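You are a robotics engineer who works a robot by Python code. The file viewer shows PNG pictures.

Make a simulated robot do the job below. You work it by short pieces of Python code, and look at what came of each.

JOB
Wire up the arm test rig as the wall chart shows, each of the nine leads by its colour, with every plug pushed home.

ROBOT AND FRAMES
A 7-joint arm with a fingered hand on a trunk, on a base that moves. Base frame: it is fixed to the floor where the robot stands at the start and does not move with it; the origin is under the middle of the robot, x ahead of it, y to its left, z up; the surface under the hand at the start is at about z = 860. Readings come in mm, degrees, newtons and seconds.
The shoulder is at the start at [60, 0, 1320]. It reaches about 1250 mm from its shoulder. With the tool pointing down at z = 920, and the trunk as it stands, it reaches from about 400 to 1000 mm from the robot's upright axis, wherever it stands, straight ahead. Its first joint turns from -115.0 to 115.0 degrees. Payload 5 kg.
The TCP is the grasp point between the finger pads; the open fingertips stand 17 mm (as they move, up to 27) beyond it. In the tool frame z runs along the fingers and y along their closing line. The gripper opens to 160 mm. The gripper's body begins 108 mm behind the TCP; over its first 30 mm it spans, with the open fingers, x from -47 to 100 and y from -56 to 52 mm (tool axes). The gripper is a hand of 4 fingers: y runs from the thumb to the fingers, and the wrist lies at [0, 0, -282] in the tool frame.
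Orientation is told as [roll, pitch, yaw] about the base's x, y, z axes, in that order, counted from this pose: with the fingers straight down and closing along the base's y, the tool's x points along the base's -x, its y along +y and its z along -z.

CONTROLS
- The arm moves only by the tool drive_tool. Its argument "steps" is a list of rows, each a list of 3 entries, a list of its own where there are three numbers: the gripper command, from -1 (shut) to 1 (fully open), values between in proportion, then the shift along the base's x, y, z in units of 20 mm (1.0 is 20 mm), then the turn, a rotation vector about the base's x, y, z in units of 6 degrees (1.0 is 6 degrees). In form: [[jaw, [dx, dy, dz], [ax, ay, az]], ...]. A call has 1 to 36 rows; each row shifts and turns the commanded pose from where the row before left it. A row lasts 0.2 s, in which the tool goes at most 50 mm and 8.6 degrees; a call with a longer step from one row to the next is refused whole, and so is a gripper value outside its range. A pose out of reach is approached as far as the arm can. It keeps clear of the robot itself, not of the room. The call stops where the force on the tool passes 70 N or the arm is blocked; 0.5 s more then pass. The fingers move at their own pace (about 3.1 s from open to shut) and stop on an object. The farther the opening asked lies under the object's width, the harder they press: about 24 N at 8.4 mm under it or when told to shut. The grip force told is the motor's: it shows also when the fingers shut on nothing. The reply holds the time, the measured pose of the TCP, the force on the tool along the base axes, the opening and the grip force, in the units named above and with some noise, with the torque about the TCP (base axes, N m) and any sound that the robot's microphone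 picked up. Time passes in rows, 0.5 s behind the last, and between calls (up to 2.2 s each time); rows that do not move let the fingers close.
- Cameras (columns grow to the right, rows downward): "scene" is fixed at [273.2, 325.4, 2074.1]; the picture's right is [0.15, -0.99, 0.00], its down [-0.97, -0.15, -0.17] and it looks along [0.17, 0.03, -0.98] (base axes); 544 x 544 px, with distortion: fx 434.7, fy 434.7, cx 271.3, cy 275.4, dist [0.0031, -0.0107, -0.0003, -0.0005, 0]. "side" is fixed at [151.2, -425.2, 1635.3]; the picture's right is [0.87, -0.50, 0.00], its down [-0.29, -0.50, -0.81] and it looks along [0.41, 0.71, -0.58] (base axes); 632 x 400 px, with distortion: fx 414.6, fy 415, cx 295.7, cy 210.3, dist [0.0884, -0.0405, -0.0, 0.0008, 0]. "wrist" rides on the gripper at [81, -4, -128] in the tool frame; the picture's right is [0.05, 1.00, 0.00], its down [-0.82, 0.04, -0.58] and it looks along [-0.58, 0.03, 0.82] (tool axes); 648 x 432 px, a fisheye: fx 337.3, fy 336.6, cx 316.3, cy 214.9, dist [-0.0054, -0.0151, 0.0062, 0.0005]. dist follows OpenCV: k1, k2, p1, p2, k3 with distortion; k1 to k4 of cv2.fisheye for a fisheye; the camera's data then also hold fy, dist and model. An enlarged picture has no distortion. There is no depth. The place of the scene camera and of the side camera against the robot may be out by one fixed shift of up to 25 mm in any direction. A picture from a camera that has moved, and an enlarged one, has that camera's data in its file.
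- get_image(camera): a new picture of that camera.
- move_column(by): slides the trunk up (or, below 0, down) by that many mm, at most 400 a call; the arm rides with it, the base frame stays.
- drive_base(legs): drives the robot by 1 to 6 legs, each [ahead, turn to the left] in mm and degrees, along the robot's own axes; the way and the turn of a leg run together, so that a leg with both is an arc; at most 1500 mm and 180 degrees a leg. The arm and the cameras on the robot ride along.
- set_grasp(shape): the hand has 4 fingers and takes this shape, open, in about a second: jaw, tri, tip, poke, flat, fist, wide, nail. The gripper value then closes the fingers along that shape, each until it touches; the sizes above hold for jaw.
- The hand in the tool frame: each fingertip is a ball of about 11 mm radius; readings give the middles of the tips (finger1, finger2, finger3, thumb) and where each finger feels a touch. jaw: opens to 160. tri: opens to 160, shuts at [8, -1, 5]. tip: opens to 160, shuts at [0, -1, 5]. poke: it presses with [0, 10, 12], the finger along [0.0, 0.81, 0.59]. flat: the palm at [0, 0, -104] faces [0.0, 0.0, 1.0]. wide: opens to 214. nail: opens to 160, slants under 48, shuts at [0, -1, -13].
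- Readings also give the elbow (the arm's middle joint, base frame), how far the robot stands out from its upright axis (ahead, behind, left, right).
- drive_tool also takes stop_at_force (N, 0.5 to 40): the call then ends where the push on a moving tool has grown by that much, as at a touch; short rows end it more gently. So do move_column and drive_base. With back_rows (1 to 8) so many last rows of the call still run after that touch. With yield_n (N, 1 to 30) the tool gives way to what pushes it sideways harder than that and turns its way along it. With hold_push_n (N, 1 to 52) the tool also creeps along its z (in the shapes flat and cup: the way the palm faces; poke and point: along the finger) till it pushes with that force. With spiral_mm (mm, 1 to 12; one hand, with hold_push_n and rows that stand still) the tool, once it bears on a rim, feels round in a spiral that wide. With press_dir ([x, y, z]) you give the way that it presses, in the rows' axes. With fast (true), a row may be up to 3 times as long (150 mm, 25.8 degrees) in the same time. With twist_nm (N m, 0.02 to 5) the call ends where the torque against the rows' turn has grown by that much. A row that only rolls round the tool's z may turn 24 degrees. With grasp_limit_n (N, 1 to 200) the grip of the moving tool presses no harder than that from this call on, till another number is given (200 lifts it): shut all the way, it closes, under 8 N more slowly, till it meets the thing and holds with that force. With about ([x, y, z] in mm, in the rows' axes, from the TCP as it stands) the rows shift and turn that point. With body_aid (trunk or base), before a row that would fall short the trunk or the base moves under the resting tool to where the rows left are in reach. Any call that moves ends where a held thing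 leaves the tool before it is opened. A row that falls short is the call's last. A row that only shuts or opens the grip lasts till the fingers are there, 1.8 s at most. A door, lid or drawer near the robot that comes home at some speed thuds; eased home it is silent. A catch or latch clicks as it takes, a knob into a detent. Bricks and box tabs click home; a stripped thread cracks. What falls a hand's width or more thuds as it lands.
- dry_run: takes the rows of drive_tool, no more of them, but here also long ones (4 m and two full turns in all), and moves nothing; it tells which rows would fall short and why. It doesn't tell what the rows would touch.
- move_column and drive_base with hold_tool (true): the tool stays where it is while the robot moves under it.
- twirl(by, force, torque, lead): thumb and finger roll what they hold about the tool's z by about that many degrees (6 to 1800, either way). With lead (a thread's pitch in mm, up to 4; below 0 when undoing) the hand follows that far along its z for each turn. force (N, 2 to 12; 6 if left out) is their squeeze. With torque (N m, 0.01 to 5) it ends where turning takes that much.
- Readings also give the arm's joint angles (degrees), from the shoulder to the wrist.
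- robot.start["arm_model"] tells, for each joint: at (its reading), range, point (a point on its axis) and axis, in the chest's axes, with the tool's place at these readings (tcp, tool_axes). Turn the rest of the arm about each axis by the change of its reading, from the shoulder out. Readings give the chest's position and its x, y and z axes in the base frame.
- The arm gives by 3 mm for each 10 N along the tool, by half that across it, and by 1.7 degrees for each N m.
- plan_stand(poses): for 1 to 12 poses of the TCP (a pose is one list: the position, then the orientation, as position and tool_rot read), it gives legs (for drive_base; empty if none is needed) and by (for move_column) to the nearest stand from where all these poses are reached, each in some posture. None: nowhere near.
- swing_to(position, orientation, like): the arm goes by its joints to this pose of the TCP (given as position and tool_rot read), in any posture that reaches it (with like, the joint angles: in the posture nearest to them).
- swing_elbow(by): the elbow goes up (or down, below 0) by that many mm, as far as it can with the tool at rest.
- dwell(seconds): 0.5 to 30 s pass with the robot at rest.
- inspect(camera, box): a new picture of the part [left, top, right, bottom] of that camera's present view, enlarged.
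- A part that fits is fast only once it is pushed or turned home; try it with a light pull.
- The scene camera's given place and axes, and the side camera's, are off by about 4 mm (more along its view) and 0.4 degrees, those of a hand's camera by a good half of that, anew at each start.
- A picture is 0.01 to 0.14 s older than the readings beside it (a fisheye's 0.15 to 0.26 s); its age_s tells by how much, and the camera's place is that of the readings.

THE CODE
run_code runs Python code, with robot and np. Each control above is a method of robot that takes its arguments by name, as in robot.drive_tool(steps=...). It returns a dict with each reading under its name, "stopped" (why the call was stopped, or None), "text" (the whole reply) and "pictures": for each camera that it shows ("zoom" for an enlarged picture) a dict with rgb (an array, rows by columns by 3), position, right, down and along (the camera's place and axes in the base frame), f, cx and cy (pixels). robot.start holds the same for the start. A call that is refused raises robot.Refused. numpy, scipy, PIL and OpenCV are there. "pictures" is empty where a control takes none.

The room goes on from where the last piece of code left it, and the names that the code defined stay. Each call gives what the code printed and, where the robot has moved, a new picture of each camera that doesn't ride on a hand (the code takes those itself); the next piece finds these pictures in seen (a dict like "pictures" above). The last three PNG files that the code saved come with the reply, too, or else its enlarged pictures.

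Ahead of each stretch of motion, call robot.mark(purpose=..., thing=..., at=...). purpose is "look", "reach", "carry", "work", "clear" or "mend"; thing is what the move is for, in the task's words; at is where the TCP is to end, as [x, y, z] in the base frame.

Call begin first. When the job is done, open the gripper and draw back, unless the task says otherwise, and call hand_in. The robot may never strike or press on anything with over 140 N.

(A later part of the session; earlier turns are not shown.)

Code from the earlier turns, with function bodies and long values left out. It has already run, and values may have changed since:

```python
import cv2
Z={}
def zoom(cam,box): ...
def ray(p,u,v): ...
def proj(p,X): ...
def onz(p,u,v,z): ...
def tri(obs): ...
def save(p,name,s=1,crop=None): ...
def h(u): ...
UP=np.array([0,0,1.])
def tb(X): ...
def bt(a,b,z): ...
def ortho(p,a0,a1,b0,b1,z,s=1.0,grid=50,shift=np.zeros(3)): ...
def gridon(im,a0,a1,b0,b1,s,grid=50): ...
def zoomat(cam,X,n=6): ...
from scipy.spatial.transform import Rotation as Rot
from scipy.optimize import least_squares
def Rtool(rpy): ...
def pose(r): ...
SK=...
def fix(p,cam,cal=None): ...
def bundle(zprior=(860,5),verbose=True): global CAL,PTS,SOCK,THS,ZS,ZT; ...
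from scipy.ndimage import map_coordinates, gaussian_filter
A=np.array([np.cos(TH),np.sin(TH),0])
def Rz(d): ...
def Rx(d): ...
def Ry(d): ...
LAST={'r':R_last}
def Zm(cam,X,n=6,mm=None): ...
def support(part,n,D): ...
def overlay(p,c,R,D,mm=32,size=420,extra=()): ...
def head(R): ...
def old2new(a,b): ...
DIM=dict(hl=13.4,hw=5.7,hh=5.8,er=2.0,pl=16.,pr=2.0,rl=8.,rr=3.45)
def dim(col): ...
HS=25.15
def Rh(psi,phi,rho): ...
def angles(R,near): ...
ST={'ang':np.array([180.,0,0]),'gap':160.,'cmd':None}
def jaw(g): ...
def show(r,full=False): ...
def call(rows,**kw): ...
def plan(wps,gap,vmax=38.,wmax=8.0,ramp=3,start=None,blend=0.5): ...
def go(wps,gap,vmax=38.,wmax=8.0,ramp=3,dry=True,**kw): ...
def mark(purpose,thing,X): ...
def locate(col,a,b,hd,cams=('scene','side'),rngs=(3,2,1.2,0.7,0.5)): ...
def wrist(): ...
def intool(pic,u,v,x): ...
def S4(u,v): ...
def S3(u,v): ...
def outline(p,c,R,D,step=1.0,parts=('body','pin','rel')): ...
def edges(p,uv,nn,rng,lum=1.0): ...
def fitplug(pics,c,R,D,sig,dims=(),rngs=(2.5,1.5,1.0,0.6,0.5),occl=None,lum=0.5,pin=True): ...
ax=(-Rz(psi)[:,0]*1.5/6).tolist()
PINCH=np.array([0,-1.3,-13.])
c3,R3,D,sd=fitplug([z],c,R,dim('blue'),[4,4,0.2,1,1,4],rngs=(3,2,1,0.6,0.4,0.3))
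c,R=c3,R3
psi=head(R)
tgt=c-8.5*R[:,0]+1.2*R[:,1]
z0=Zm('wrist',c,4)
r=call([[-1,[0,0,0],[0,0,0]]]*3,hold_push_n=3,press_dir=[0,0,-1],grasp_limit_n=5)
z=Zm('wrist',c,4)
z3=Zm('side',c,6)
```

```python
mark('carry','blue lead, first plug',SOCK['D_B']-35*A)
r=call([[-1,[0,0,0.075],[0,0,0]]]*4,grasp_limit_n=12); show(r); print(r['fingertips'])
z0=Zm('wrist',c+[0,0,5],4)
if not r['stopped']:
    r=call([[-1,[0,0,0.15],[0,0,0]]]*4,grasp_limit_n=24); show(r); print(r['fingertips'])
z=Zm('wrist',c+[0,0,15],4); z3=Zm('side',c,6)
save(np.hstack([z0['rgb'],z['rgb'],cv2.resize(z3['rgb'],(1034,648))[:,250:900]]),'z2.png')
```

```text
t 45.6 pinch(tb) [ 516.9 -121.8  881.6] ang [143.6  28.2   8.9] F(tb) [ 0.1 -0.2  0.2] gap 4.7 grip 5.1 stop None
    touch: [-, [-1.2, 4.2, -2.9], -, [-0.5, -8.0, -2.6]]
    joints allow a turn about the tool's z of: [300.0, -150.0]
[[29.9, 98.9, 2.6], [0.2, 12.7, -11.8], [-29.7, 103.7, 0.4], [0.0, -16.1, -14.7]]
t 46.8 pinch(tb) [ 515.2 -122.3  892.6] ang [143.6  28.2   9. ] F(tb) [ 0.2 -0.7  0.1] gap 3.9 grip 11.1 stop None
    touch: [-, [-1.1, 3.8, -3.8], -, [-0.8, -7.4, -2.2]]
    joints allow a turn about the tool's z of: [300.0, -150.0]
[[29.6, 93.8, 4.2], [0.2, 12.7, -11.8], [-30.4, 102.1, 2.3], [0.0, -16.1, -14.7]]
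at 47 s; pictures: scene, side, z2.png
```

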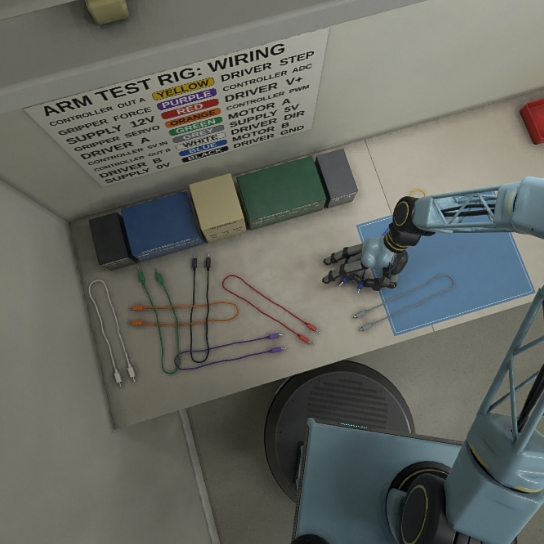

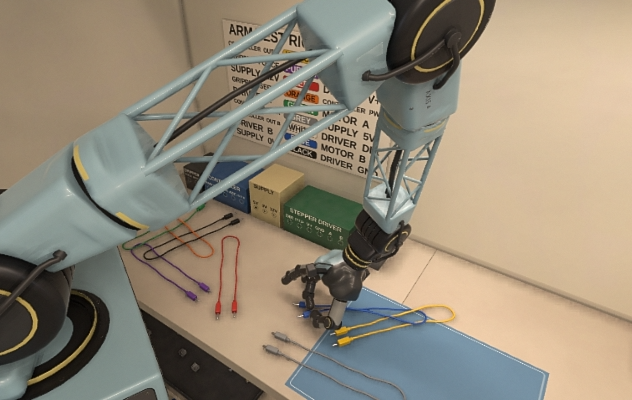

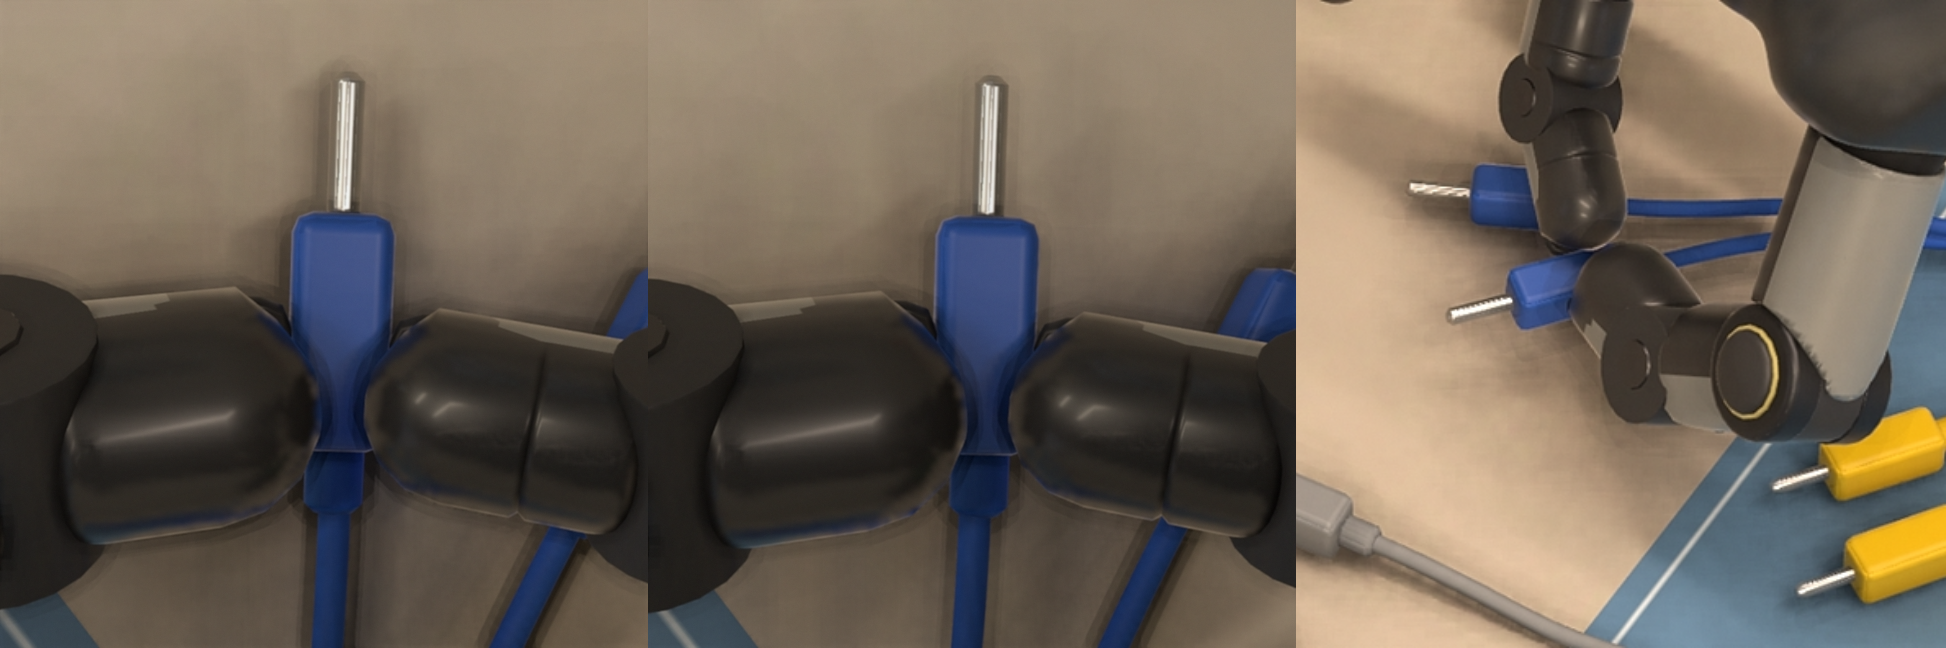

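```python
def two_link(base,end,l1,l2,sgn):
    d=end-base; L=min(np.linalg.norm(d),l1+l2-0.01); e=d/np.linalg.norm(d); x=(l1*l1-l2*l2+L*L)/(2*L); hgt=np.sqrt(max(l1*l1-x*x,0))
    n=np.array([0,e[2],-e[1]]); n*=np.sign(n[1])*sgn
    return base+x*e+hgt*n
TIPS_OPEN=lambda g:[[30,124,-14],[0,g/2+10,-12],[-30,124,-14],[0,-g/2-12.5,-14]]
TIPS_HOLD=[[30,94,4.2],[0,12.7,-12],[-30,100,2.5],[0,-16.1,-14.5]]
TIPS_MID=[[30,108,-2],[0,12.7,-12],[-30,108,-2],[0,-16.1,-14.5]]
def handmodel(tips):
    tips=np.array(tips,float); C=[]
    for i,t in enumerate(tips):
        if i==3: j3=t+[0,-23,-8]; base=np.array([0,-35,-108.]); j2=two_link(base,j3,61,39,-1); rr=(12.5,13.5,15.5); nm='th'
        elif i==1: j3=t+[0,23.5,-8]; base=np.array([0,38,-102.]); j2=two_link(base,j3,57,40,1); rr=(10,11,12.5); nm='f2'
        else:
            k=np.clip((124-t[1])/30,0,1.3); an=np.radians(44-28*k); j3=t-26*np.array([0,np.sin(an),np.cos(an)]); base=np.array([t[0],38,-102.]); j2=two_link(base,j3,57,40,1); rr=(10.5,11.5,12.5); nm='f%d'%(i+1)
        C+=[(nm+'d',t,j3,rr[0]),(nm+'m',j3,j2,rr[1]),(nm+'p',j2,base,rr[2])]
    for x in (-28,28):
        C+=[('palm',np.array([x,-30,-128.]),np.array([x,35,-122.]),24),('palm',np.array([x*.6,0,-135.]),np.array([x*.6,0,-165.]),36)]
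    C+=[('cam',np.array([45,-4,-135.]),np.array([84,-4,-131.]),20),('wrist',np.array([0,0,-170.]),np.array([0,0,-290.]),52),('back',np.array([-50,0,-150.]),np.array([-62,0,-165.]),22)]
    return C
def samples(C):
    P=[];r=[];n=[]
    for nm,a,b,rr in C:
        k=max(2,int(np.linalg.norm(b-a)/3))
        for t in np.linspace(0,1,k): P.append(a+t*(b-a)); r.append(rr); n.append(nm)
    return np.array(P),np.array(r),np.array(n)
def occluder(r=None,margin=0.8):
    r=r or LAST['r']; p,R=pose(r); P,rr,n=samples(handmodel(r['fingertips'])); W_=p+P@R.T
    def f(pic,X):
        o=pic['position']; d=X-o; L=np.linalg.norm(d,axis=1); d=d/L[:,None]
        use=np.ones(len(W_),bool) if pic.get('cam')!='wrist' else ~np.isin(n,['cam','palm','wrist','back'])
        V=W_[use]-o; t=np.clip(d@V.T,0,L[:,None]); dist=np.sqrt(np.maximum((V*V).sum(1)[None]-2*t*(d@V.T)+t*t,0))
        return ((dist-rr[use][None]).min(1)>(margin if pic.get('cam')=='wrist' else margin+1.5)).astype(float)
    return f
s=bundle(verbose=True); TH=np.radians(THS); HS=THS; A=np.array([np.cos(TH),np.sin(TH),0]); B=np.array([-np.sin(TH),np.cos(TH),0])
AF=SOCK['D_B']@A; sb={k:SOCK[k]@B for k in SOCK}
BOX={'grip':(sb['G_SERVO']-22,sb['G_FORCE']+22,41.5),'ctrl':(sb['C_OUTB']-22,sb['C_PWM']+22,52.5),'supply':(sb['S_12V']-22,sb['S_5V']+22,86),'driver':(sb['D_B']-22,sb['D_DIR']+22,52),'motor':(sb['M_A']-22,sb['M_B']+22,40.5)}
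WALL_B=622.
DONE={}
def sdbox(X,lo,hi):
    q=np.maximum(np.array(lo)-X,X-np.array(hi)); return np.linalg.norm(np.maximum(q,0),axis=1)+np.minimum(q.max(1),0)
def clearance(p,R,tips,skip=(),extra=(),top=3):
    P,rr,n=samples(handmodel(tips)); X=tb(p+P@R.T); out=[]
    ob={k:([AF,b0,ZT],[AF+130,b1,ZS+t]) for k,(b0,b1,t) in BOX.items()}
    ob['table']=([330,-900,ZT-50],[930,700,ZT]); ob['wall']=([-500,WALL_B,0],[1000,900,2000]); ob['back']=([920,-900,0],[1100,900,2000])
    for k in list(DONE)+list(extra):
        if k not in skip:
            ob[k]=([AF-27,sb[k]-6.5,ZS-6.5],[AF,sb[k]+6.5,ZS+6.5]); ob[k+'r']=([AF-45,sb[k]-3.5,ZS-3.5],[AF,sb[k]+3.5,ZS+3.5])
    for k,(lo,hi) in ob.items():
        if k in skip: continue
        d=sdbox(X,lo,hi)-rr; i=d.argmin(); out.append((round(float(d[i]),1),k,str(n[i])))
    return sorted(out)[:top]
def inhand(col,guess,cams=('wrist',),sig=(2,1,1,3,4,2),show_=True):
    p,R=pose(LAST['r']); c=p+R@guess[0]; Rp=R@guess[1]
    pics=[Zm(k,c+6*Rp[:,0],5 if k=='wrist' else 6) for k in cams]
    c,Rp,D,sd=fitplug(pics,c,Rp,dim(col),sig,rngs=(2.5,1.5,1,0.55,0.4,0.3),occl=occluder())
    g=(R.T@(c-p),R.T@Rp); u=g[1][:,0]; tip=g[0]+u*(D['hl']+D['pl'])
    print('in hand: centre',np.round(g[0],2).tolist(),'tip',np.round(tip,2).tolist(),'phi %.1f delta %.1f'%(np.degrees(np.arctan2(u[2],abs(u[0]))),np.degrees(np.arcsin(u[1]))),'sd',np.round(sd,2).tolist())
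    return g,[overlay(q,c,Rp,D,mm=34,size=500) for q in pics]
DIM.update(hl=13.5,hw=5.75,hh=5.75,er=2.0,rr=3.5)
Rg=Rh(0,28,0).T; cg=PINCH+Rg@np.array([8.5,0,-12])
g1,i1=inhand('blue',(cg,Rg)); g2,i2=inhand('blue',g1,cams=('wrist','side','scene'))
save(np.hstack(i1+i2),'z.png')
```

```text
{'scene': [16.54, 2.09, -11.75, 0.05, -0.21, 0.13], 'side': [13.87, -1.01, -9.56, 0.09, -0.05, -0.24], 'wrist': [0.58, -0.05, 0.15, -0.12, -0.14, -0.07]}
a,b,th,zs,zt [750.32, 518.95, 25.27, 900.59, 859.56] [1.05, 2.17, 0.14, 1.04, 1.21]
rms 0.3293326660331499
in hand: centre [0.35, -0.07, 1.16] tip [26.35, -0.43, 15.09] phi 28.2 delta -0.7 sd [0.07, 0.04, 0.47, 0.94, 1.16, 0.12]
in hand: centre [0.05, 0.05, 1.62] tip [27.03, -0.36, 13.55] phi 23.8 delta -0.8 sd [0.08, 0.04, 0.18, 0.89, 1.02, 0.14]
at 47 s; pictures: z.png
```

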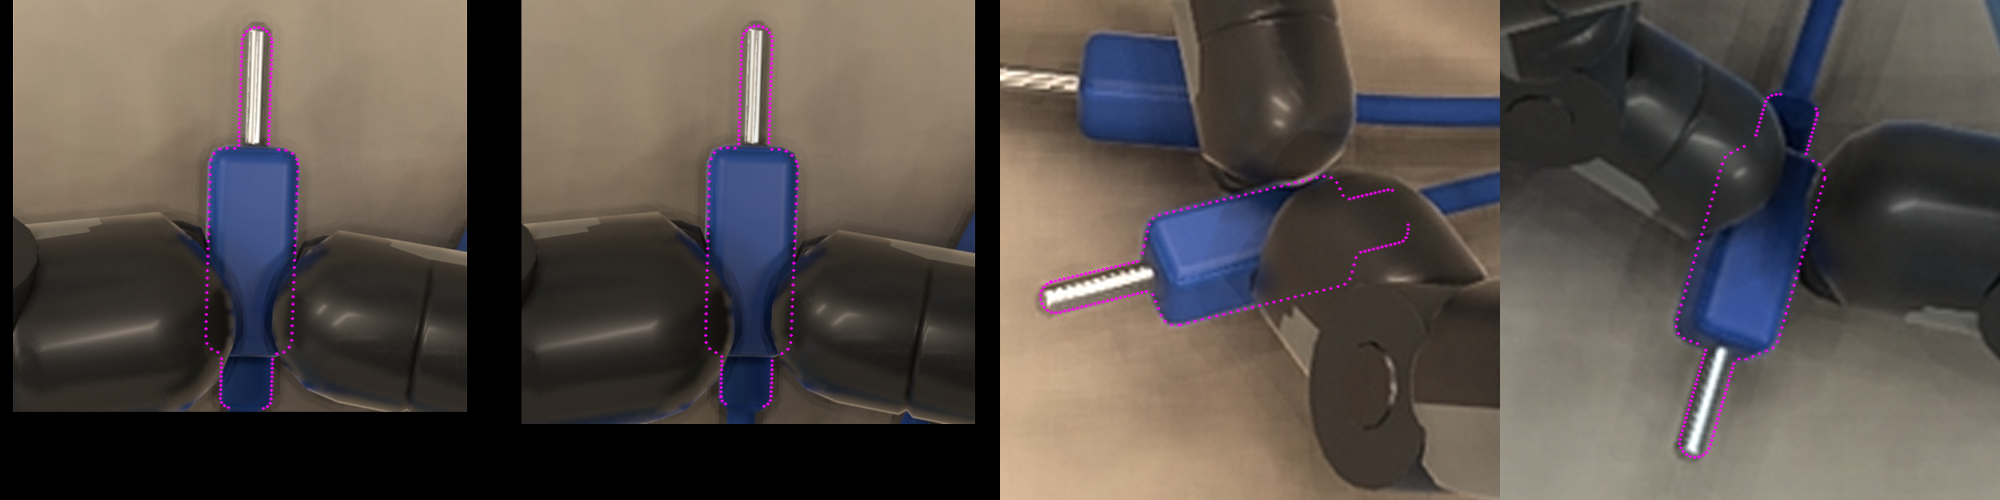

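```python
def ins_pose(g,col,sock,rho,depth,flip=False,dyaw=0,dpitch=0):
    """pose with the pin tip `depth` mm inside the socket; returns pinch point, angles, R, tcp"""
    D=dim(col); u=g[1][:,0]; tip=g[0]+u*(D['hl']+D['pl'])
    phi=np.degrees(np.arctan2(u[2],abs(u[0])))
    want=Rz(HS+dyaw)@Ry(-dpitch)@np.array([1.,0,0])
    x0=[HS-180,-phi] if flip else [HS,phi]
    s=least_squares(lambda x:Rh(x[0],x[1],rho)@u-want,x0); an=np.r_[s.x,rho]; R=Rh(*an)
    p=SOCK[sock]+depth*A-R@tip
    return p+R@PINCH,an,R,p
G=g2
for sock in ['D_B','D_A','D_GND','D_VP','D_STEP','D_DIR','S_12V','S_0V']:
    nb=SK[SK.index(sock)+1]
    for rho in (30,35,40,45):
        _,an,R_,p_=ins_pose(G,'blue',sock,rho,16)
        print(sock,rho,clearance(p_,R_,TIPS_HOLD,extra=[nb]),'mid',clearance(p_,R_,TIPS_MID,extra=[nb],top=1))
```

```text
D_B 30 [(4.6, 'motor', 'f1d'), (7.3, 'driver', 'thd'), (27.0, 'table', 'thm')] mid [(7.3, 'driver', 'thd')]
D_B 35 [(7.3, 'driver', 'thd'), (11.1, 'motor', 'f1d'), (23.0, 'table', 'thm')] mid [(7.3, 'driver', 'thd')]
D_B 40 [(7.3, 'driver', 'thd'), (17.1, 'motor', 'f1d'), (19.2, 'table', 'thm')] mid [(7.3, 'driver', 'thd')]
D_B 45 [(7.3, 'driver', 'thd'), (15.3, 'table', 'thm'), (22.5, 'motor', 'f2m')] mid [(7.3, 'driver', 'thd')]
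D_A 30 [(4.6, 'motor', 'f1d'), (6.2, 'driver', 'f1d'), (14.0, 'D_B', 'f2d')] mid [(7.3, 'driver', 'thd')]
D_A 35 [(7.0, 'driver', 'f1d'), (11.1, 'motor', 'f1d'), (15.9, 'D_B', 'f2d')] mid [(7.3, 'driver', 'thd')]
D_A 40 [(7.3, 'driver', 'thd'), (17.4, 'motor', 'f1d'), (17.8, 'D_B', 'f2d')] mid [(7.3, 'driver', 'thd')]
D_A 45 [(7.3, 'driver', 'thd'), (15.3, 'table', 'thm'), (19.5, 'D_B', 'f2d')] mid [(7.3, 'driver', 'thd')]
D_GND 30 [(-6.9, 'driver', 'f1d'), (14.0, 'D_A', 'f2d'), (18.2, 'D_Ar', 'f2d')] mid [(5.0, 'driver', 'f1d')]
D_GND 35 [(-0.4, 'driver', 'f1d'), (15.9, 'D_A', 'f2d'), (20.2, 'D_Ar', 'f2d')] mid [(7.3, 'driver', 'thd')]
D_GND 40 [(5.6, 'driver', 'f1d'), (17.8, 'D_A', 'f2d'), (19.2, 'table', 'thm')] mid [(7.3, 'driver', 'thd')]
D_GND 45 [(7.3, 'driver', 'thd'), (13.2, 'supply', 'cam'), (15.3, 'table', 'thm')] mid [(7.3, 'driver', 'thd')]
D_VP 30 [(-6.9, 'driver', 'f1d'), (14.0, 'D_GND', 'f2d'), (18.2, 'D_GNDr', 'f2d')] mid [(5.0, 'driver', 'f1d')]
D_VP 35 [(-0.4, 'driver', 'f1d'), (15.9, 'D_GND', 'f2d'), (16.3, 'supply', 'palm')] mid [(7.3, 'driver', 'thd')]
D_VP 40 [(5.6, 'driver', 'f1d'), (7.5, 'supply', 'cam'), (17.8, 'D_GND', 'f2d')] mid [(7.3, 'driver', 'thd')]
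D_VP 45 [(-1.7, 'supply', 'cam'), (7.3, 'driver', 'thd'), (15.3, 'table', 'thm')] mid [(-1.7, 'supply', 'cam')]
D_STEP 30 [(-6.9, 'driver', 'f1d'), (14.0, 'D_VP', 'f2d'), (16.3, 'supply', 'thm')] mid [(5.0, 'driver', 'f1d')]
D_STEP 35 [(-0.4, 'driver', 'f1d'), (15.1, 'supply', 'cam'), (15.9, 'D_VP', 'f2d')] mid [(7.3, 'driver', 'thd')]
D_STEP 40 [(5.6, 'driver', 'f1d'), (7.1, 'supply', 'cam'), (17.8, 'D_VP', 'f2d')] mid [(7.1, 'supply', 'cam')]
D_STEP 45 [(-1.7, 'supply', 'cam'), (7.3, 'driver', 'thd'), (15.3, 'table', 'thm')] mid [(-1.7, 'supply', 'cam')]
D_DIR 30 [(-6.9, 'driver', 'f1d'), (9.0, 'supply', 'thd'), (14.0, 'D_STEP', 'f2d')] mid [(5.0, 'driver', 'f1d')]
D_DIR 35 [(-0.4, 'driver', 'f1d'), (9.0, 'supply', 'thd'), (15.9, 'D_STEP', 'f2d')] mid [(7.3, 'driver', 'thd')]
D_DIR 40 [(5.6, 'driver', 'f1d'), (7.1, 'supply', 'cam'), (17.8, 'D_STEP', 'f2d')] mid [(7.1, 'supply', 'cam')]
D_DIR 45 [(-1.7, 'supply', 'cam'), (7.3, 'driver', 'thd'), (15.3, 'table', 'thm')] mid [(-1.7, 'supply', 'cam')]
S_12V 30 [(-6.9, 'driver', 'f1d'), (5.8, 'supply', 'f1p'), (27.0, 'table', 'thm')] mid [(5.0, 'driver', 'f1d')]
S_12V 35 [(-0.4, 'driver', 'f1d'), (2.2, 'supply', 'f1m'), (23.0, 'table', 'thm')] mid [(5.1, 'supply', 'f1m')]
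S_12V 40 [(-1.6, 'supply', 'f1m'), (5.6, 'driver', 'f1d'), (19.2, 'table', 'thm')] mid [(2.7, 'supply', 'f1m')]
S_12V 45 [(-4.7, 'supply', 'f1m'), (11.1, 'driver', 'f1d'), (15.3, 'table', 'thm')] mid [(1.2, 'supply', 'f1m')]
S_0V 30 [(-12.6, 'supply', 'f1m'), (-6.9, 'driver', 'f1d'), (14.0, 'S_12V', 'f2d')] mid [(-9.8, 'supply', 'f1m')]
S_0V 35 [(-14.9, 'supply', 'f1m'), (-0.4, 'driver', 'f1d'), (15.9, 'S_12V', 'f2d')] mid [(-11.7, 'supply', 'f1m')]
S_0V 40 [(-15.6, 'supply', 'f1d'), (6.1, 'driver', 'f1d'), (16.3, 'ctrl', 'thm')] mid [(-9.4, 'supply', 'f1d')]
S_0V 45 [(-16.6, 'supply', 'f1d'), (13.4, 'driver', 'f1d'), (15.3, 'table', 'thm')] mid [(-6.6, 'supply', 'f1d')]
at 47 s; pictures: none, as the robot has not moved
```

```python
def check(q,tips,skip=('table',),n=2):
    out=[]
    for i,x in enumerate(q):
        R=Rh(*x[3:]); d=clearance(x[:3]-R@PINCH,R,tips,skip=skip,top=1)[0]; out.append(d+(i,))
    return sorted(out)[:n]
def cur():
    p,R=pose(LAST['r']); return p+R@PINCH,angles(R,ST['ang'])
P1,an1,_,_=ins_pose(G,'blue','D_B',36,-6)
P0,an0=cur()
mark('carry','blue lead plug to DRIVER B',ins_pose(G,'blue','D_B',36,16)[3])
wps=[(bt(570,-100,935),(HS+75,26,20)),(bt(655,-70,922),(HS+12,24,34)),(P1,an1)]
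rows,q=plan(wps,0,vmax=25,wmax=7); print(len(rows),check(q,TIPS_HOLD)); print(robot.dry_run(steps=rows)['text'])
r=go(wps,0,vmax=25,wmax=7); print(r['fingertips'])
p,R=pose(r); tipw=p+R@(G[0]+G[1][:,0]*29.5)
zs=[Zm(k,tipw,5 if k=='wrist' else 6) for k in ('wrist','side','scene')]
save(np.hstack([overlay(q_,p+R@G[0],R@G[1],dim('blue'),mm=45,size=600,extra=[SOCK['D_B'],SOCK['D_A']]) for q_ in zs]),'z.png')
save(wrist(),'w.png',1.5)
```

```text
24 [(13.8, 'motor', 'f1d', 24), (17.5, 'motor', 'f1d', 23)]
every row is in reach
fingertips at the last pose, as now bent (base frame): [[730.0, 195.0, 965.0], [671.0, 243.0, 919.0], [687.0, 154.0, 951.0], [661.0, 265.0, 904.0]]
t 52.1 pinch(tb) [710.1 -54.4 913.1] ang [-1.4 24.5 35.7] F(tb) [-0.5 -0.3  0.5] gap 1.9 grip 11.1 stop None
    touch: [-, [-1.4, 4.6, -2.5], -, [-0.6, -6.9, -1.6]]
    joints allow a turn about the tool's z of: [100.0, -180.0]
   rows 24 err [ 1.3 -0.4  2.6] [-0.4  0.1 -0.3] q [11.5, 85.5, 60.5, 113.9, 51.3, -92.0, -11.2]
[[30.1, 93.0, 5.0], [0.3, 12.8, -11.3], [-30.2, 93.1, 6.2], [-0.2, -14.0, -14.2]]
at 52 s; pictures: scene, side, z.png, w.png
```

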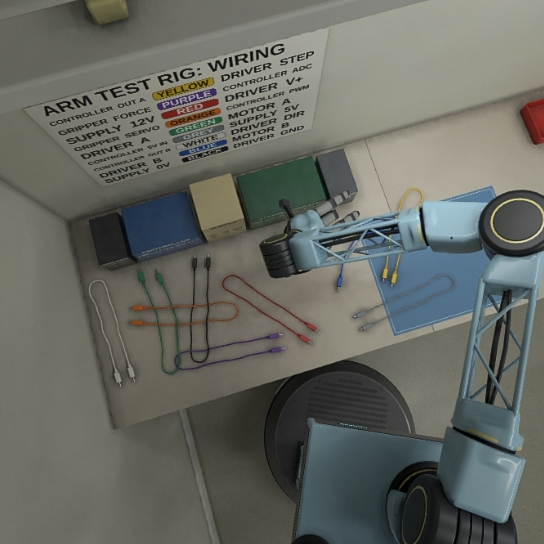

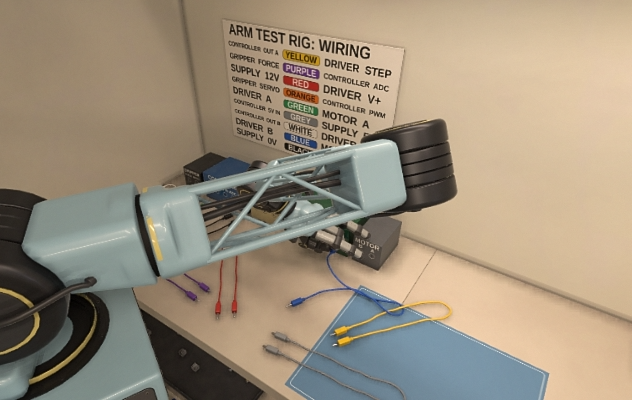

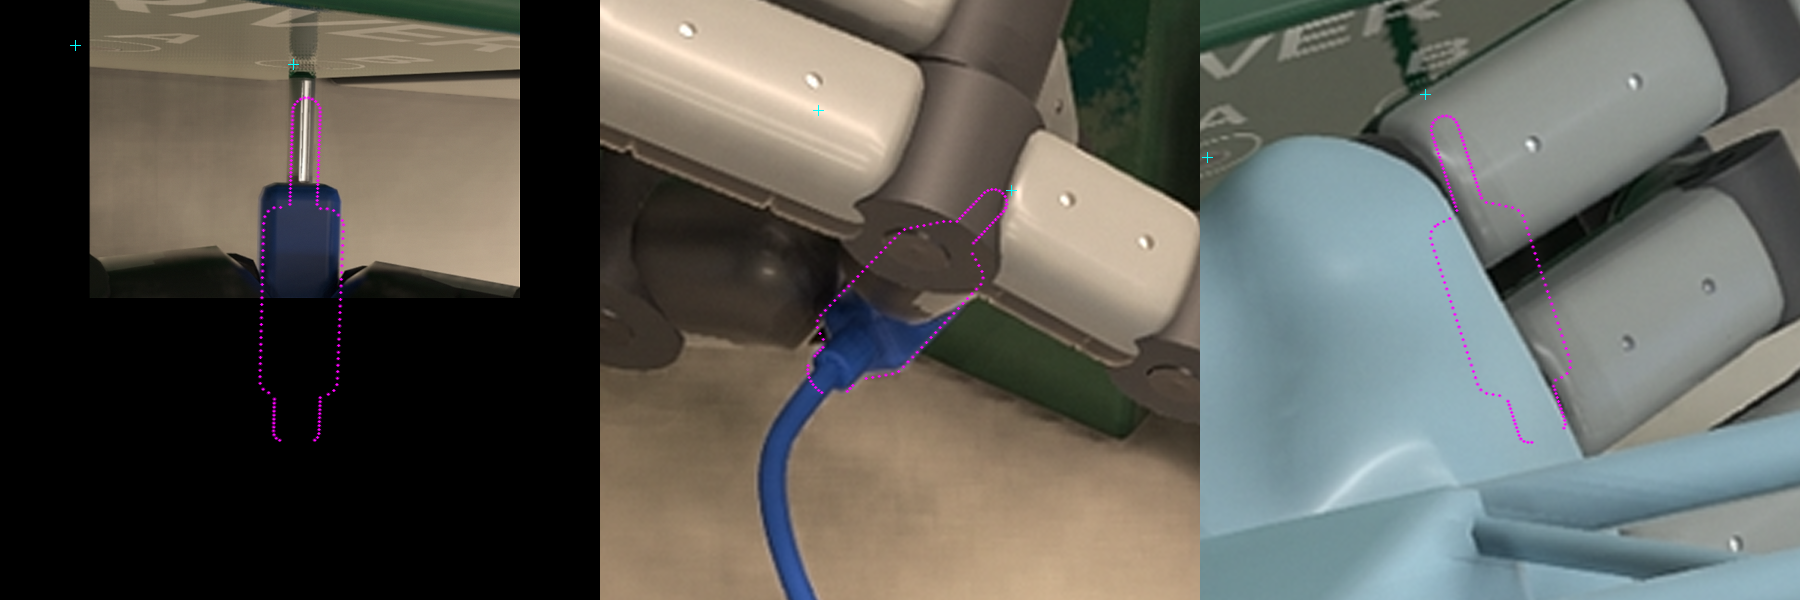

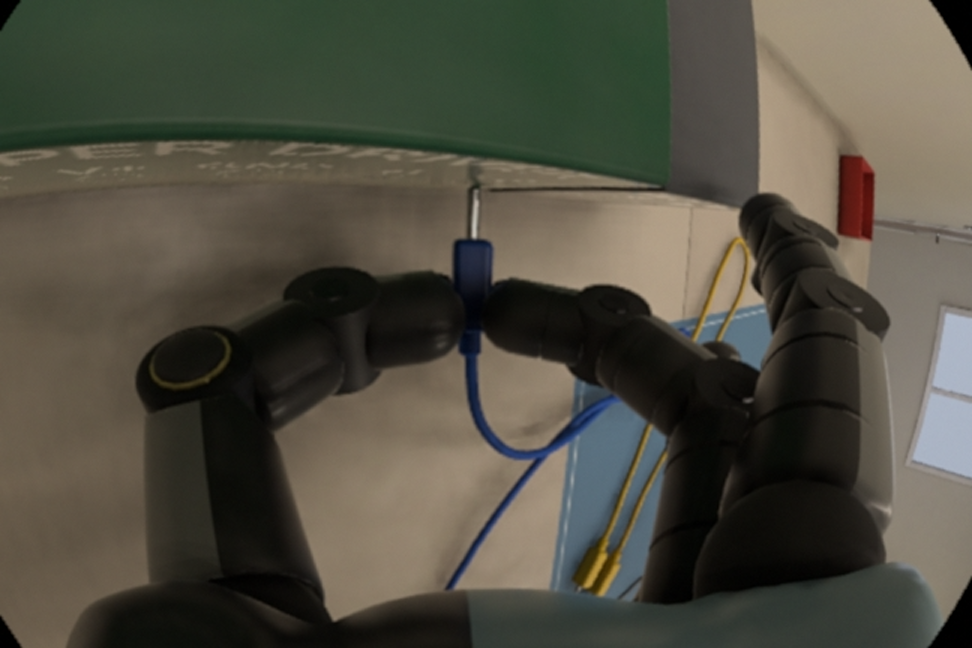

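```python
def ring(k,r=8.7,n=60):
    t=np.linspace(0,2*np.pi,n,endpoint=False); return SOCK[k]+r*np.cos(t)[:,None]*B+r*np.sin(t)[:,None]*UP
def draw(pic,Ps,col=(255,0,255),im=None):
    im=pic['rgb'].copy() if im is None else im
    for q_ in np.atleast_2d(proj(pic,Ps)):
        if np.all(np.abs(q_)<3000): cv2.circle(im,(int(q_[0]*16),int(q_[1]*16)),12,col,-1,cv2.LINE_AA,4)
    return im
ZZ={k:Zm('wrist',SOCK[k],6) for k in ('D_VP','D_A','D_B','M_A')}
ims=[draw(ZZ[k],np.vstack([ring(j,n=16) for j in SK[10:]]))[170:480] for k in ZZ]
save(np.vstack([np.hstack(ims[:2]),np.hstack(ims[2:])]),'z.png',1.5)
print(r['elbow'],tb(r['elbow']))
im=draw(fix(Z['a2'],'side'),np.vstack([ring(j,n=24) for j in SK[10:]])); save(im,'z2.png',2)
```

```text
[555.4, -59.3, 1340.3] [ 477.  -290.7 1340.3]
at 52 s; pictures: z.png, z2.png
```

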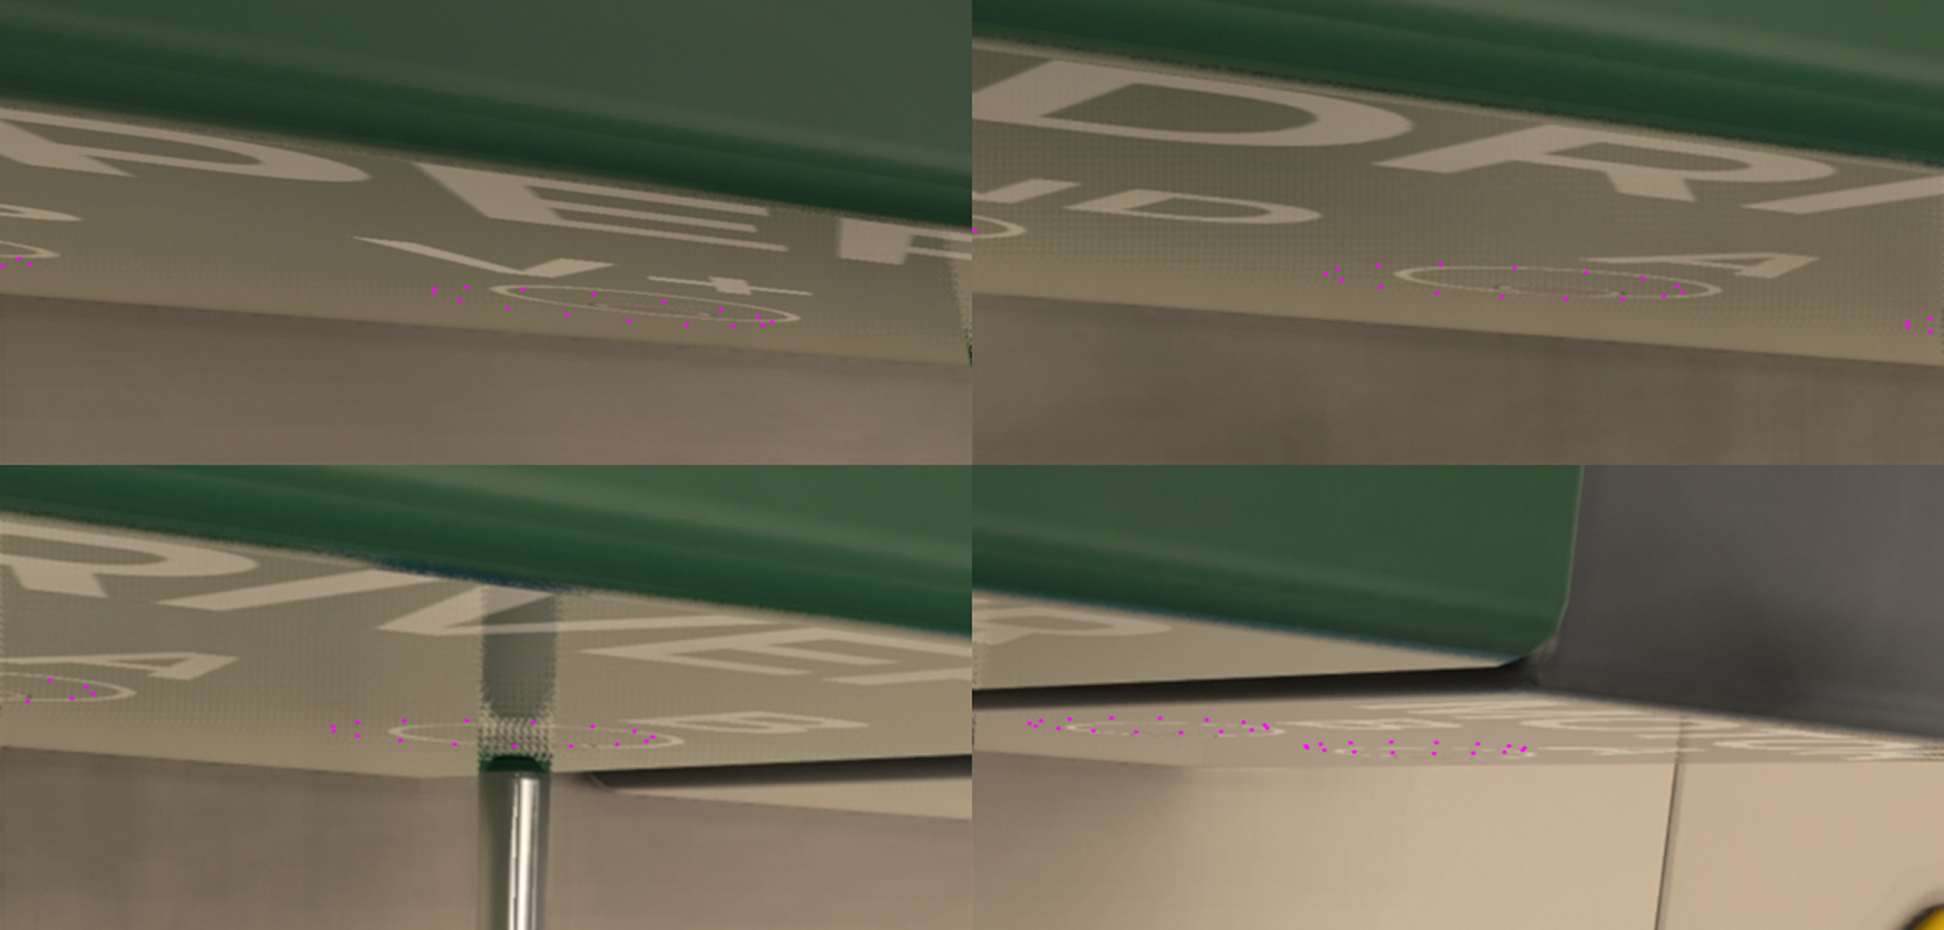

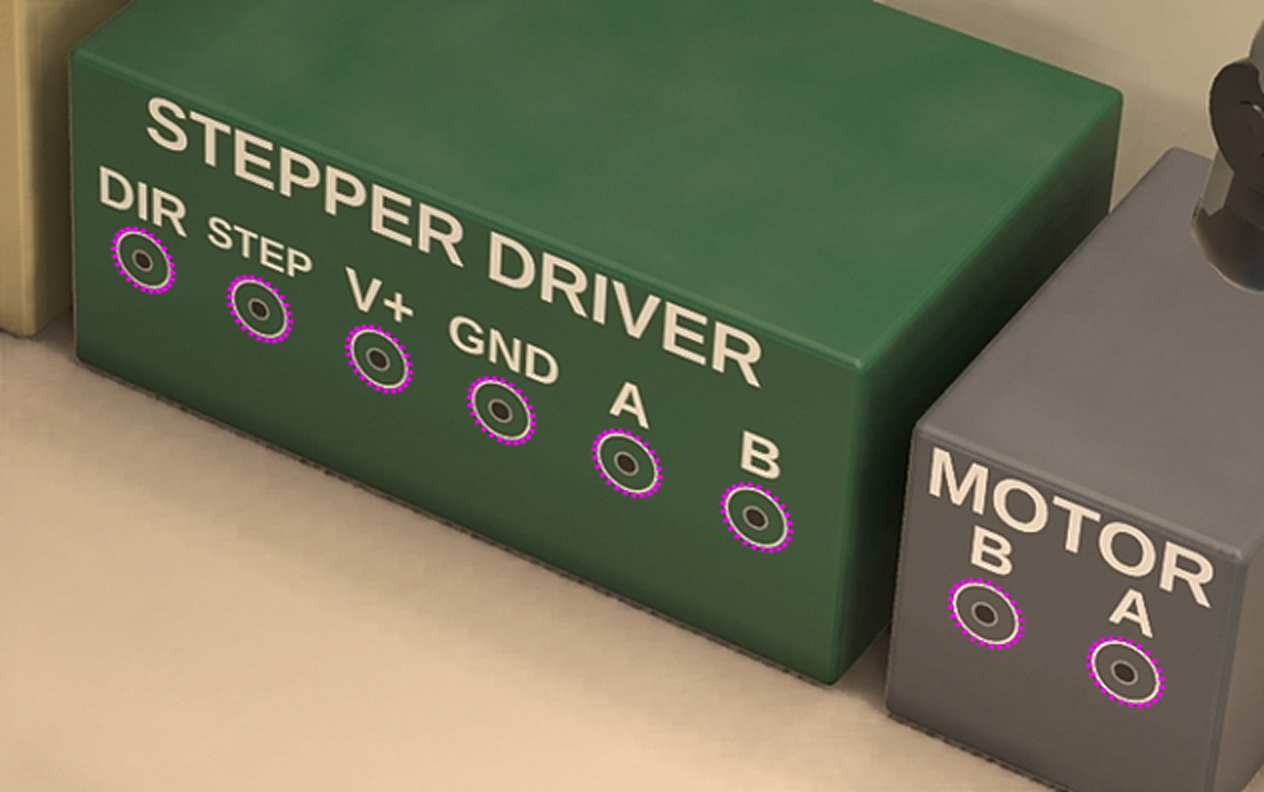

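```python
def moved(p,x,about=None):
    q=dict(p); M=Rot.from_rotvec(np.radians(x[3:6])).as_matrix(); o=p['position'] if about is None else about
    q['position']=o+M@(p['position']-o)+x[:3]
    for k in ('right','down','along'): q[k]=M@p[k]
    return q
def findring(pic,k,search):
    g=pic.get('hp')
    if g is None:
        g=np.log(pic['rgb'].astype(np.float32).mean(-1)+10); g=np.clip(gaussian_filter(g,0.8)-gaussian_filter(g,7),-0.25,0.25); pic['hp']=g
    o=proj(pic,ring(k,8.0,80)); i=proj(pic,ring(k,7.2,80)); c=proj(pic,SOCK[k]); H,W=g.shape
    lo=np.floor(o.min(0)-8).astype(int); hi=np.ceil(o.max(0)+8).astype(int)
    if lo[0]<-10 or lo[1]<-10 or hi[0]>W+10 or hi[1]>H+10: return None
    ss=4; T=np.zeros(((hi[1]-lo[1])*ss,(hi[0]-lo[0])*ss),np.uint8)
    f=lambda P:np.round(((P-lo+0.5)*ss-0.5)*16).astype(np.int32)
    cv2.fillPoly(T,[f(o)],255,cv2.LINE_8,4); cv2.fillPoly(T,[f(i)],0,cv2.LINE_8,4)
    T=cv2.resize(T.astype(np.float32),(hi[0]-lo[0],hi[1]-lo[1]),interpolation=cv2.INTER_AREA); T=gaussian_filter(T,1.2)-gaussian_filter(T,7,mode='constant')
    if k[0]=='S': T=-T
    s_=int(search*pic['f']/np.linalg.norm(SOCK[k]-pic['position']))+2; pad=s_+12
    gp=np.pad(g,pad); win=gp[lo[1]+pad-s_:hi[1]+pad+s_,lo[0]+pad-s_:hi[0]+pad+s_]
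    m=cv2.matchTemplate(win.astype(np.float32),T.astype(np.float32),cv2.TM_CCOEFF_NORMED)
    y,x=np.unravel_index(m.argmax(),m.shape)
    if not(0<y<m.shape[0]-1 and 0<x<m.shape[1]-1): return None
    dx=0.5*(m[y,x-1]-m[y,x+1])/(m[y,x-1]-2*m[y,x]+m[y,x+1]); dy=0.5*(m[y-1,x]-m[y+1,x])/(m[y-1,x]-2*m[y,x]+m[y+1,x])
    return c+[x+dx-s_,y+dy-s_],float(m.max())
def register(pics,thr=0.4,verbose=True,srot=0.25):
    x=np.zeros(6); about=pose(LAST['r'])[0]
    for search in (5,2,1.2):
        ob=[]
        for p in pics:
            q=moved(p,x,about)
            for k in SK:
                if (SOCK[k]-q['position'])@q['along']<20: continue
                m=findring(q,k,search); p['hp']=q.get('hp')
                if m and m[1]>thr: ob.append((p,k,m[0],m[1]))
        if not ob: print('no rings'); return x
        def res(x): return np.concatenate([(proj(moved(p,x,about),SOCK[k])-uv)/(0.12*p['f']/np.linalg.norm(SOCK[k]-p['position']))*sc for p,k,uv,sc in ob]+[x[:3]/3,x[3:]/srot])
        s=least_squares(res,x,loss='soft_l1'); x=s.x
    sd=np.sqrt(np.diag(np.linalg.inv(s.jac.T@s.jac)))
    if verbose: print('true-minus-read(tb)',np.round(tb(x[:3]),2).tolist(),np.round(tb(x[3:]),2).tolist(),'sd',np.round(sd[:3],2).tolist(),[(k,round(sc,2),np.round(e,1).tolist()) for (p,k,uv,sc),e in zip(ob,s.fun[:-6].reshape(-1,2))])
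    return x
for k in ('D_GND','D_STEP','M_B'): ZZ[k]=Zm('wrist',SOCK[k],6)
X6=register(list(ZZ.values()))
def truepose(x):
    p,R=pose(LAST['r']); return p+x[:3],Rot.from_rotvec(np.radians(x[3:])).as_matrix()@R
def inhand2(col,g,x,cams=('wrist','side'),sig=(3,1,1.5,3,5,2),rngs=(2.5,1.5,1,0.55,0.4,0.3),mm=34):
    p0,R0_=pose(LAST['r']); p,R=truepose(x); c=p+R@g[0]; Rp=R@g[1]
    pics=[moved(Zm(k,p0+R0_@(g[0]+4*g[1][:,0]),4.5),x,p0) if k=='wrist' else Zm(k,c,6) for k in cams]
    rr=dict(LAST['r']); rr['position']=p
    c,Rp,D,sd=fitplug(pics,c,Rp,dim(col),sig,rngs=rngs,occl=occluder(rr))
    g=(R.T@(c-p),R.T@Rp); u=g[1][:,0]; tip=g[0]+u*(D['hl']+D['pl'])
    print('in hand: centre',np.round(g[0],2).tolist(),'tip',np.round(tip,2).tolist(),'phi %.1f delta %.1f'%(np.degrees(np.arctan2(u[2],abs(u[0]))),np.degrees(np.arcsin(u[1]))),'sd',np.round(sd,2).tolist())
    return g,[overlay(q,c,Rp,D,mm=mm,size=600) for q in pics],pics
def offset(g,col,sock,x):
    p,R=truepose(x); D=dim(col); u=R@g[1][:,0]; tip=p+R@g[0]+u*(D['hl']+D['pl']); e=tb(tip-SOCK[sock]); uu=tb(u)
    print('tip-socket (a,b,z)',np.round(e,2).tolist(),'yaw %.1f pitch %.1f'%(np.degrees(np.arctan2(uu[1],uu[0])),np.degrees(np.arcsin(uu[2])))); return e
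g3,ims,pics=inhand2('blue',(G[0]+3.3*G[1][:,0],G[1]),X6); offset(g3,'blue','D_B',X6)
save(np.hstack(ims),'z.png',1.3)
```

```text
true-minus-read(tb) [-0.05, 2.27, -0.66] [-0.19, 0.01, 0.17] sd [0.09, 0.08, 0.3] [('D_VP', 0.49, [-0.0, 0.1]), ('D_A', 0.59, [-0.5, -0.1]), ('M_A', 0.51, [0.1, -0.0]), ('D_GND', 0.52, [0.0, 0.0]), ('D_VP', 0.44, [0.2, 0.0]), ('M_A', 0.56, [0.1, -0.1])]
in hand: centre [2.35, -0.53, 4.78] tip [29.16, -1.11, 17.07] phi 24.6 delta -1.1 sd [0.09, 0.05, 0.23, 0.97, 1.02, 0.13]
tip-socket (a,b,z) [-1.43, 0.98, -0.37] yaw -0.4 pitch -0.7
at 52 s; pictures: z.png
```

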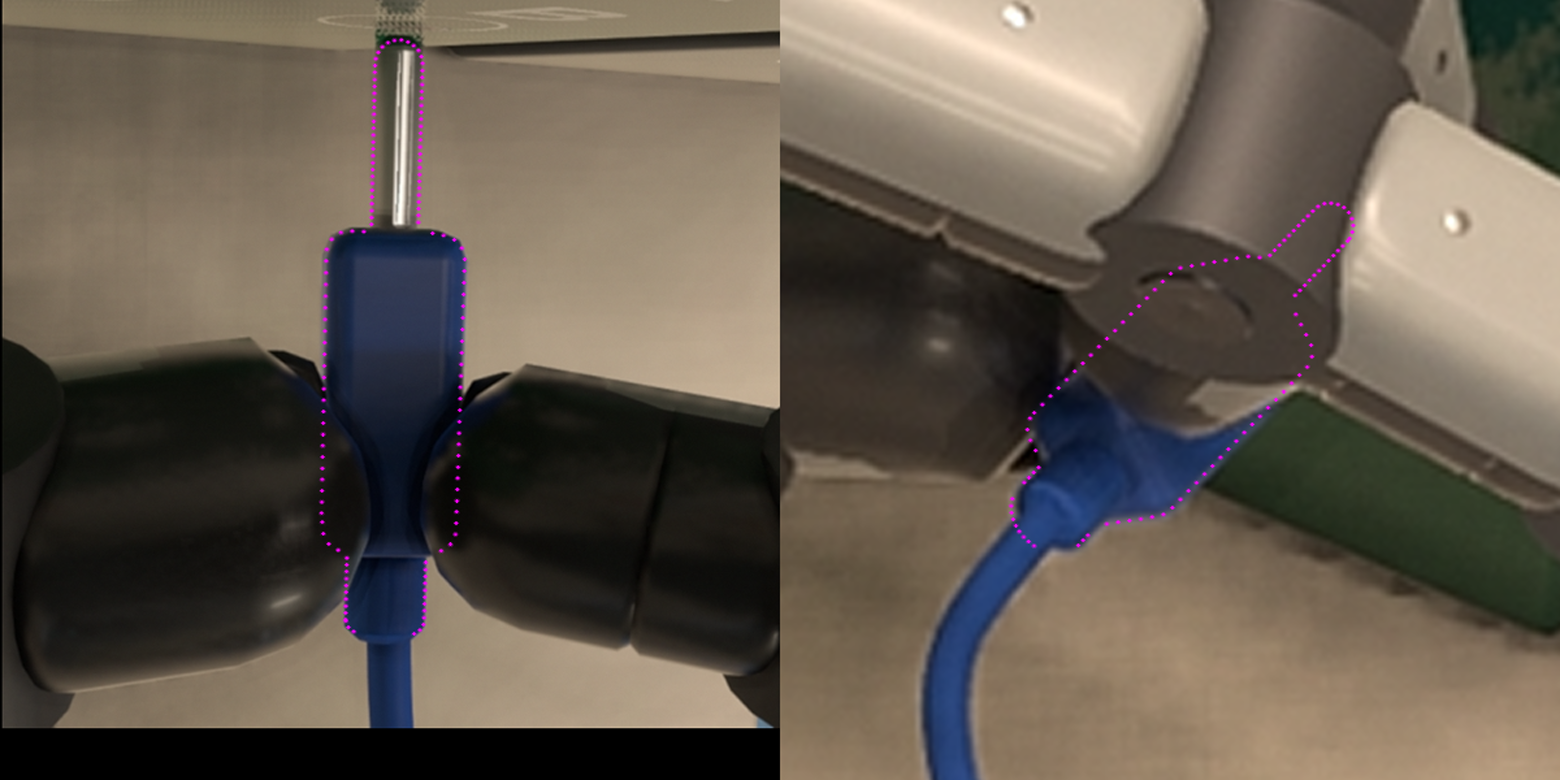

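```python
G=g3
def row(d,g=0,rot=(0,0,0)): return [jaw(g),(np.array(bt(*d))/20).round(5).tolist(),(np.array(rot,float)/6).tolist()]
mark('work','blue lead plug into DRIVER B',ins_pose(G,'blue','D_B',36,16)[3])
r=call([row((0,-1.0,0.4))]+[row((1.5,0,0))]*6,stop_at_force=4); show(r); print(r['fingertips'])
p,R=pose(r); z=Zm('wrist',p+R@(G[0]+10*G[1][:,0]),4); z3=Zm('side',SOCK['D_B']-20*A,6)
save(np.hstack([z['rgb'],cv2.resize(z3['rgb'],(1034,648))[:,200:900]]),'z2.png')
```

```text
t 54.1 pinch(tb) [717.4 -55.  912.5] ang [-1.4 24.7 35.6] F(tb) [ 2.8 -0.7  1.2] gap 1.9 grip 24.1 stop stopped in row 7: the force on the tool changed by as much as was asked; the commanded pose now lies on the row's line, as far along as the tool got
    touch: [-, [-0.2, 4.4, -2.0], -, [-2.7, -7.2, -2.1]]
    joints allow a turn about the tool's z of: [100.0, -180.0]
    stopped in row 7: the force on the tool changed by as much as was asked; the commanded pose now lies on the row's line, as far along as the tool got
[[29.9, 93.9, 3.9], [0.3, 12.8, -11.3], [-30.5, 95.1, 4.9], [-0.2, -14.0, -14.2]]
at 54 s; pictures: scene, side, z2.png
```

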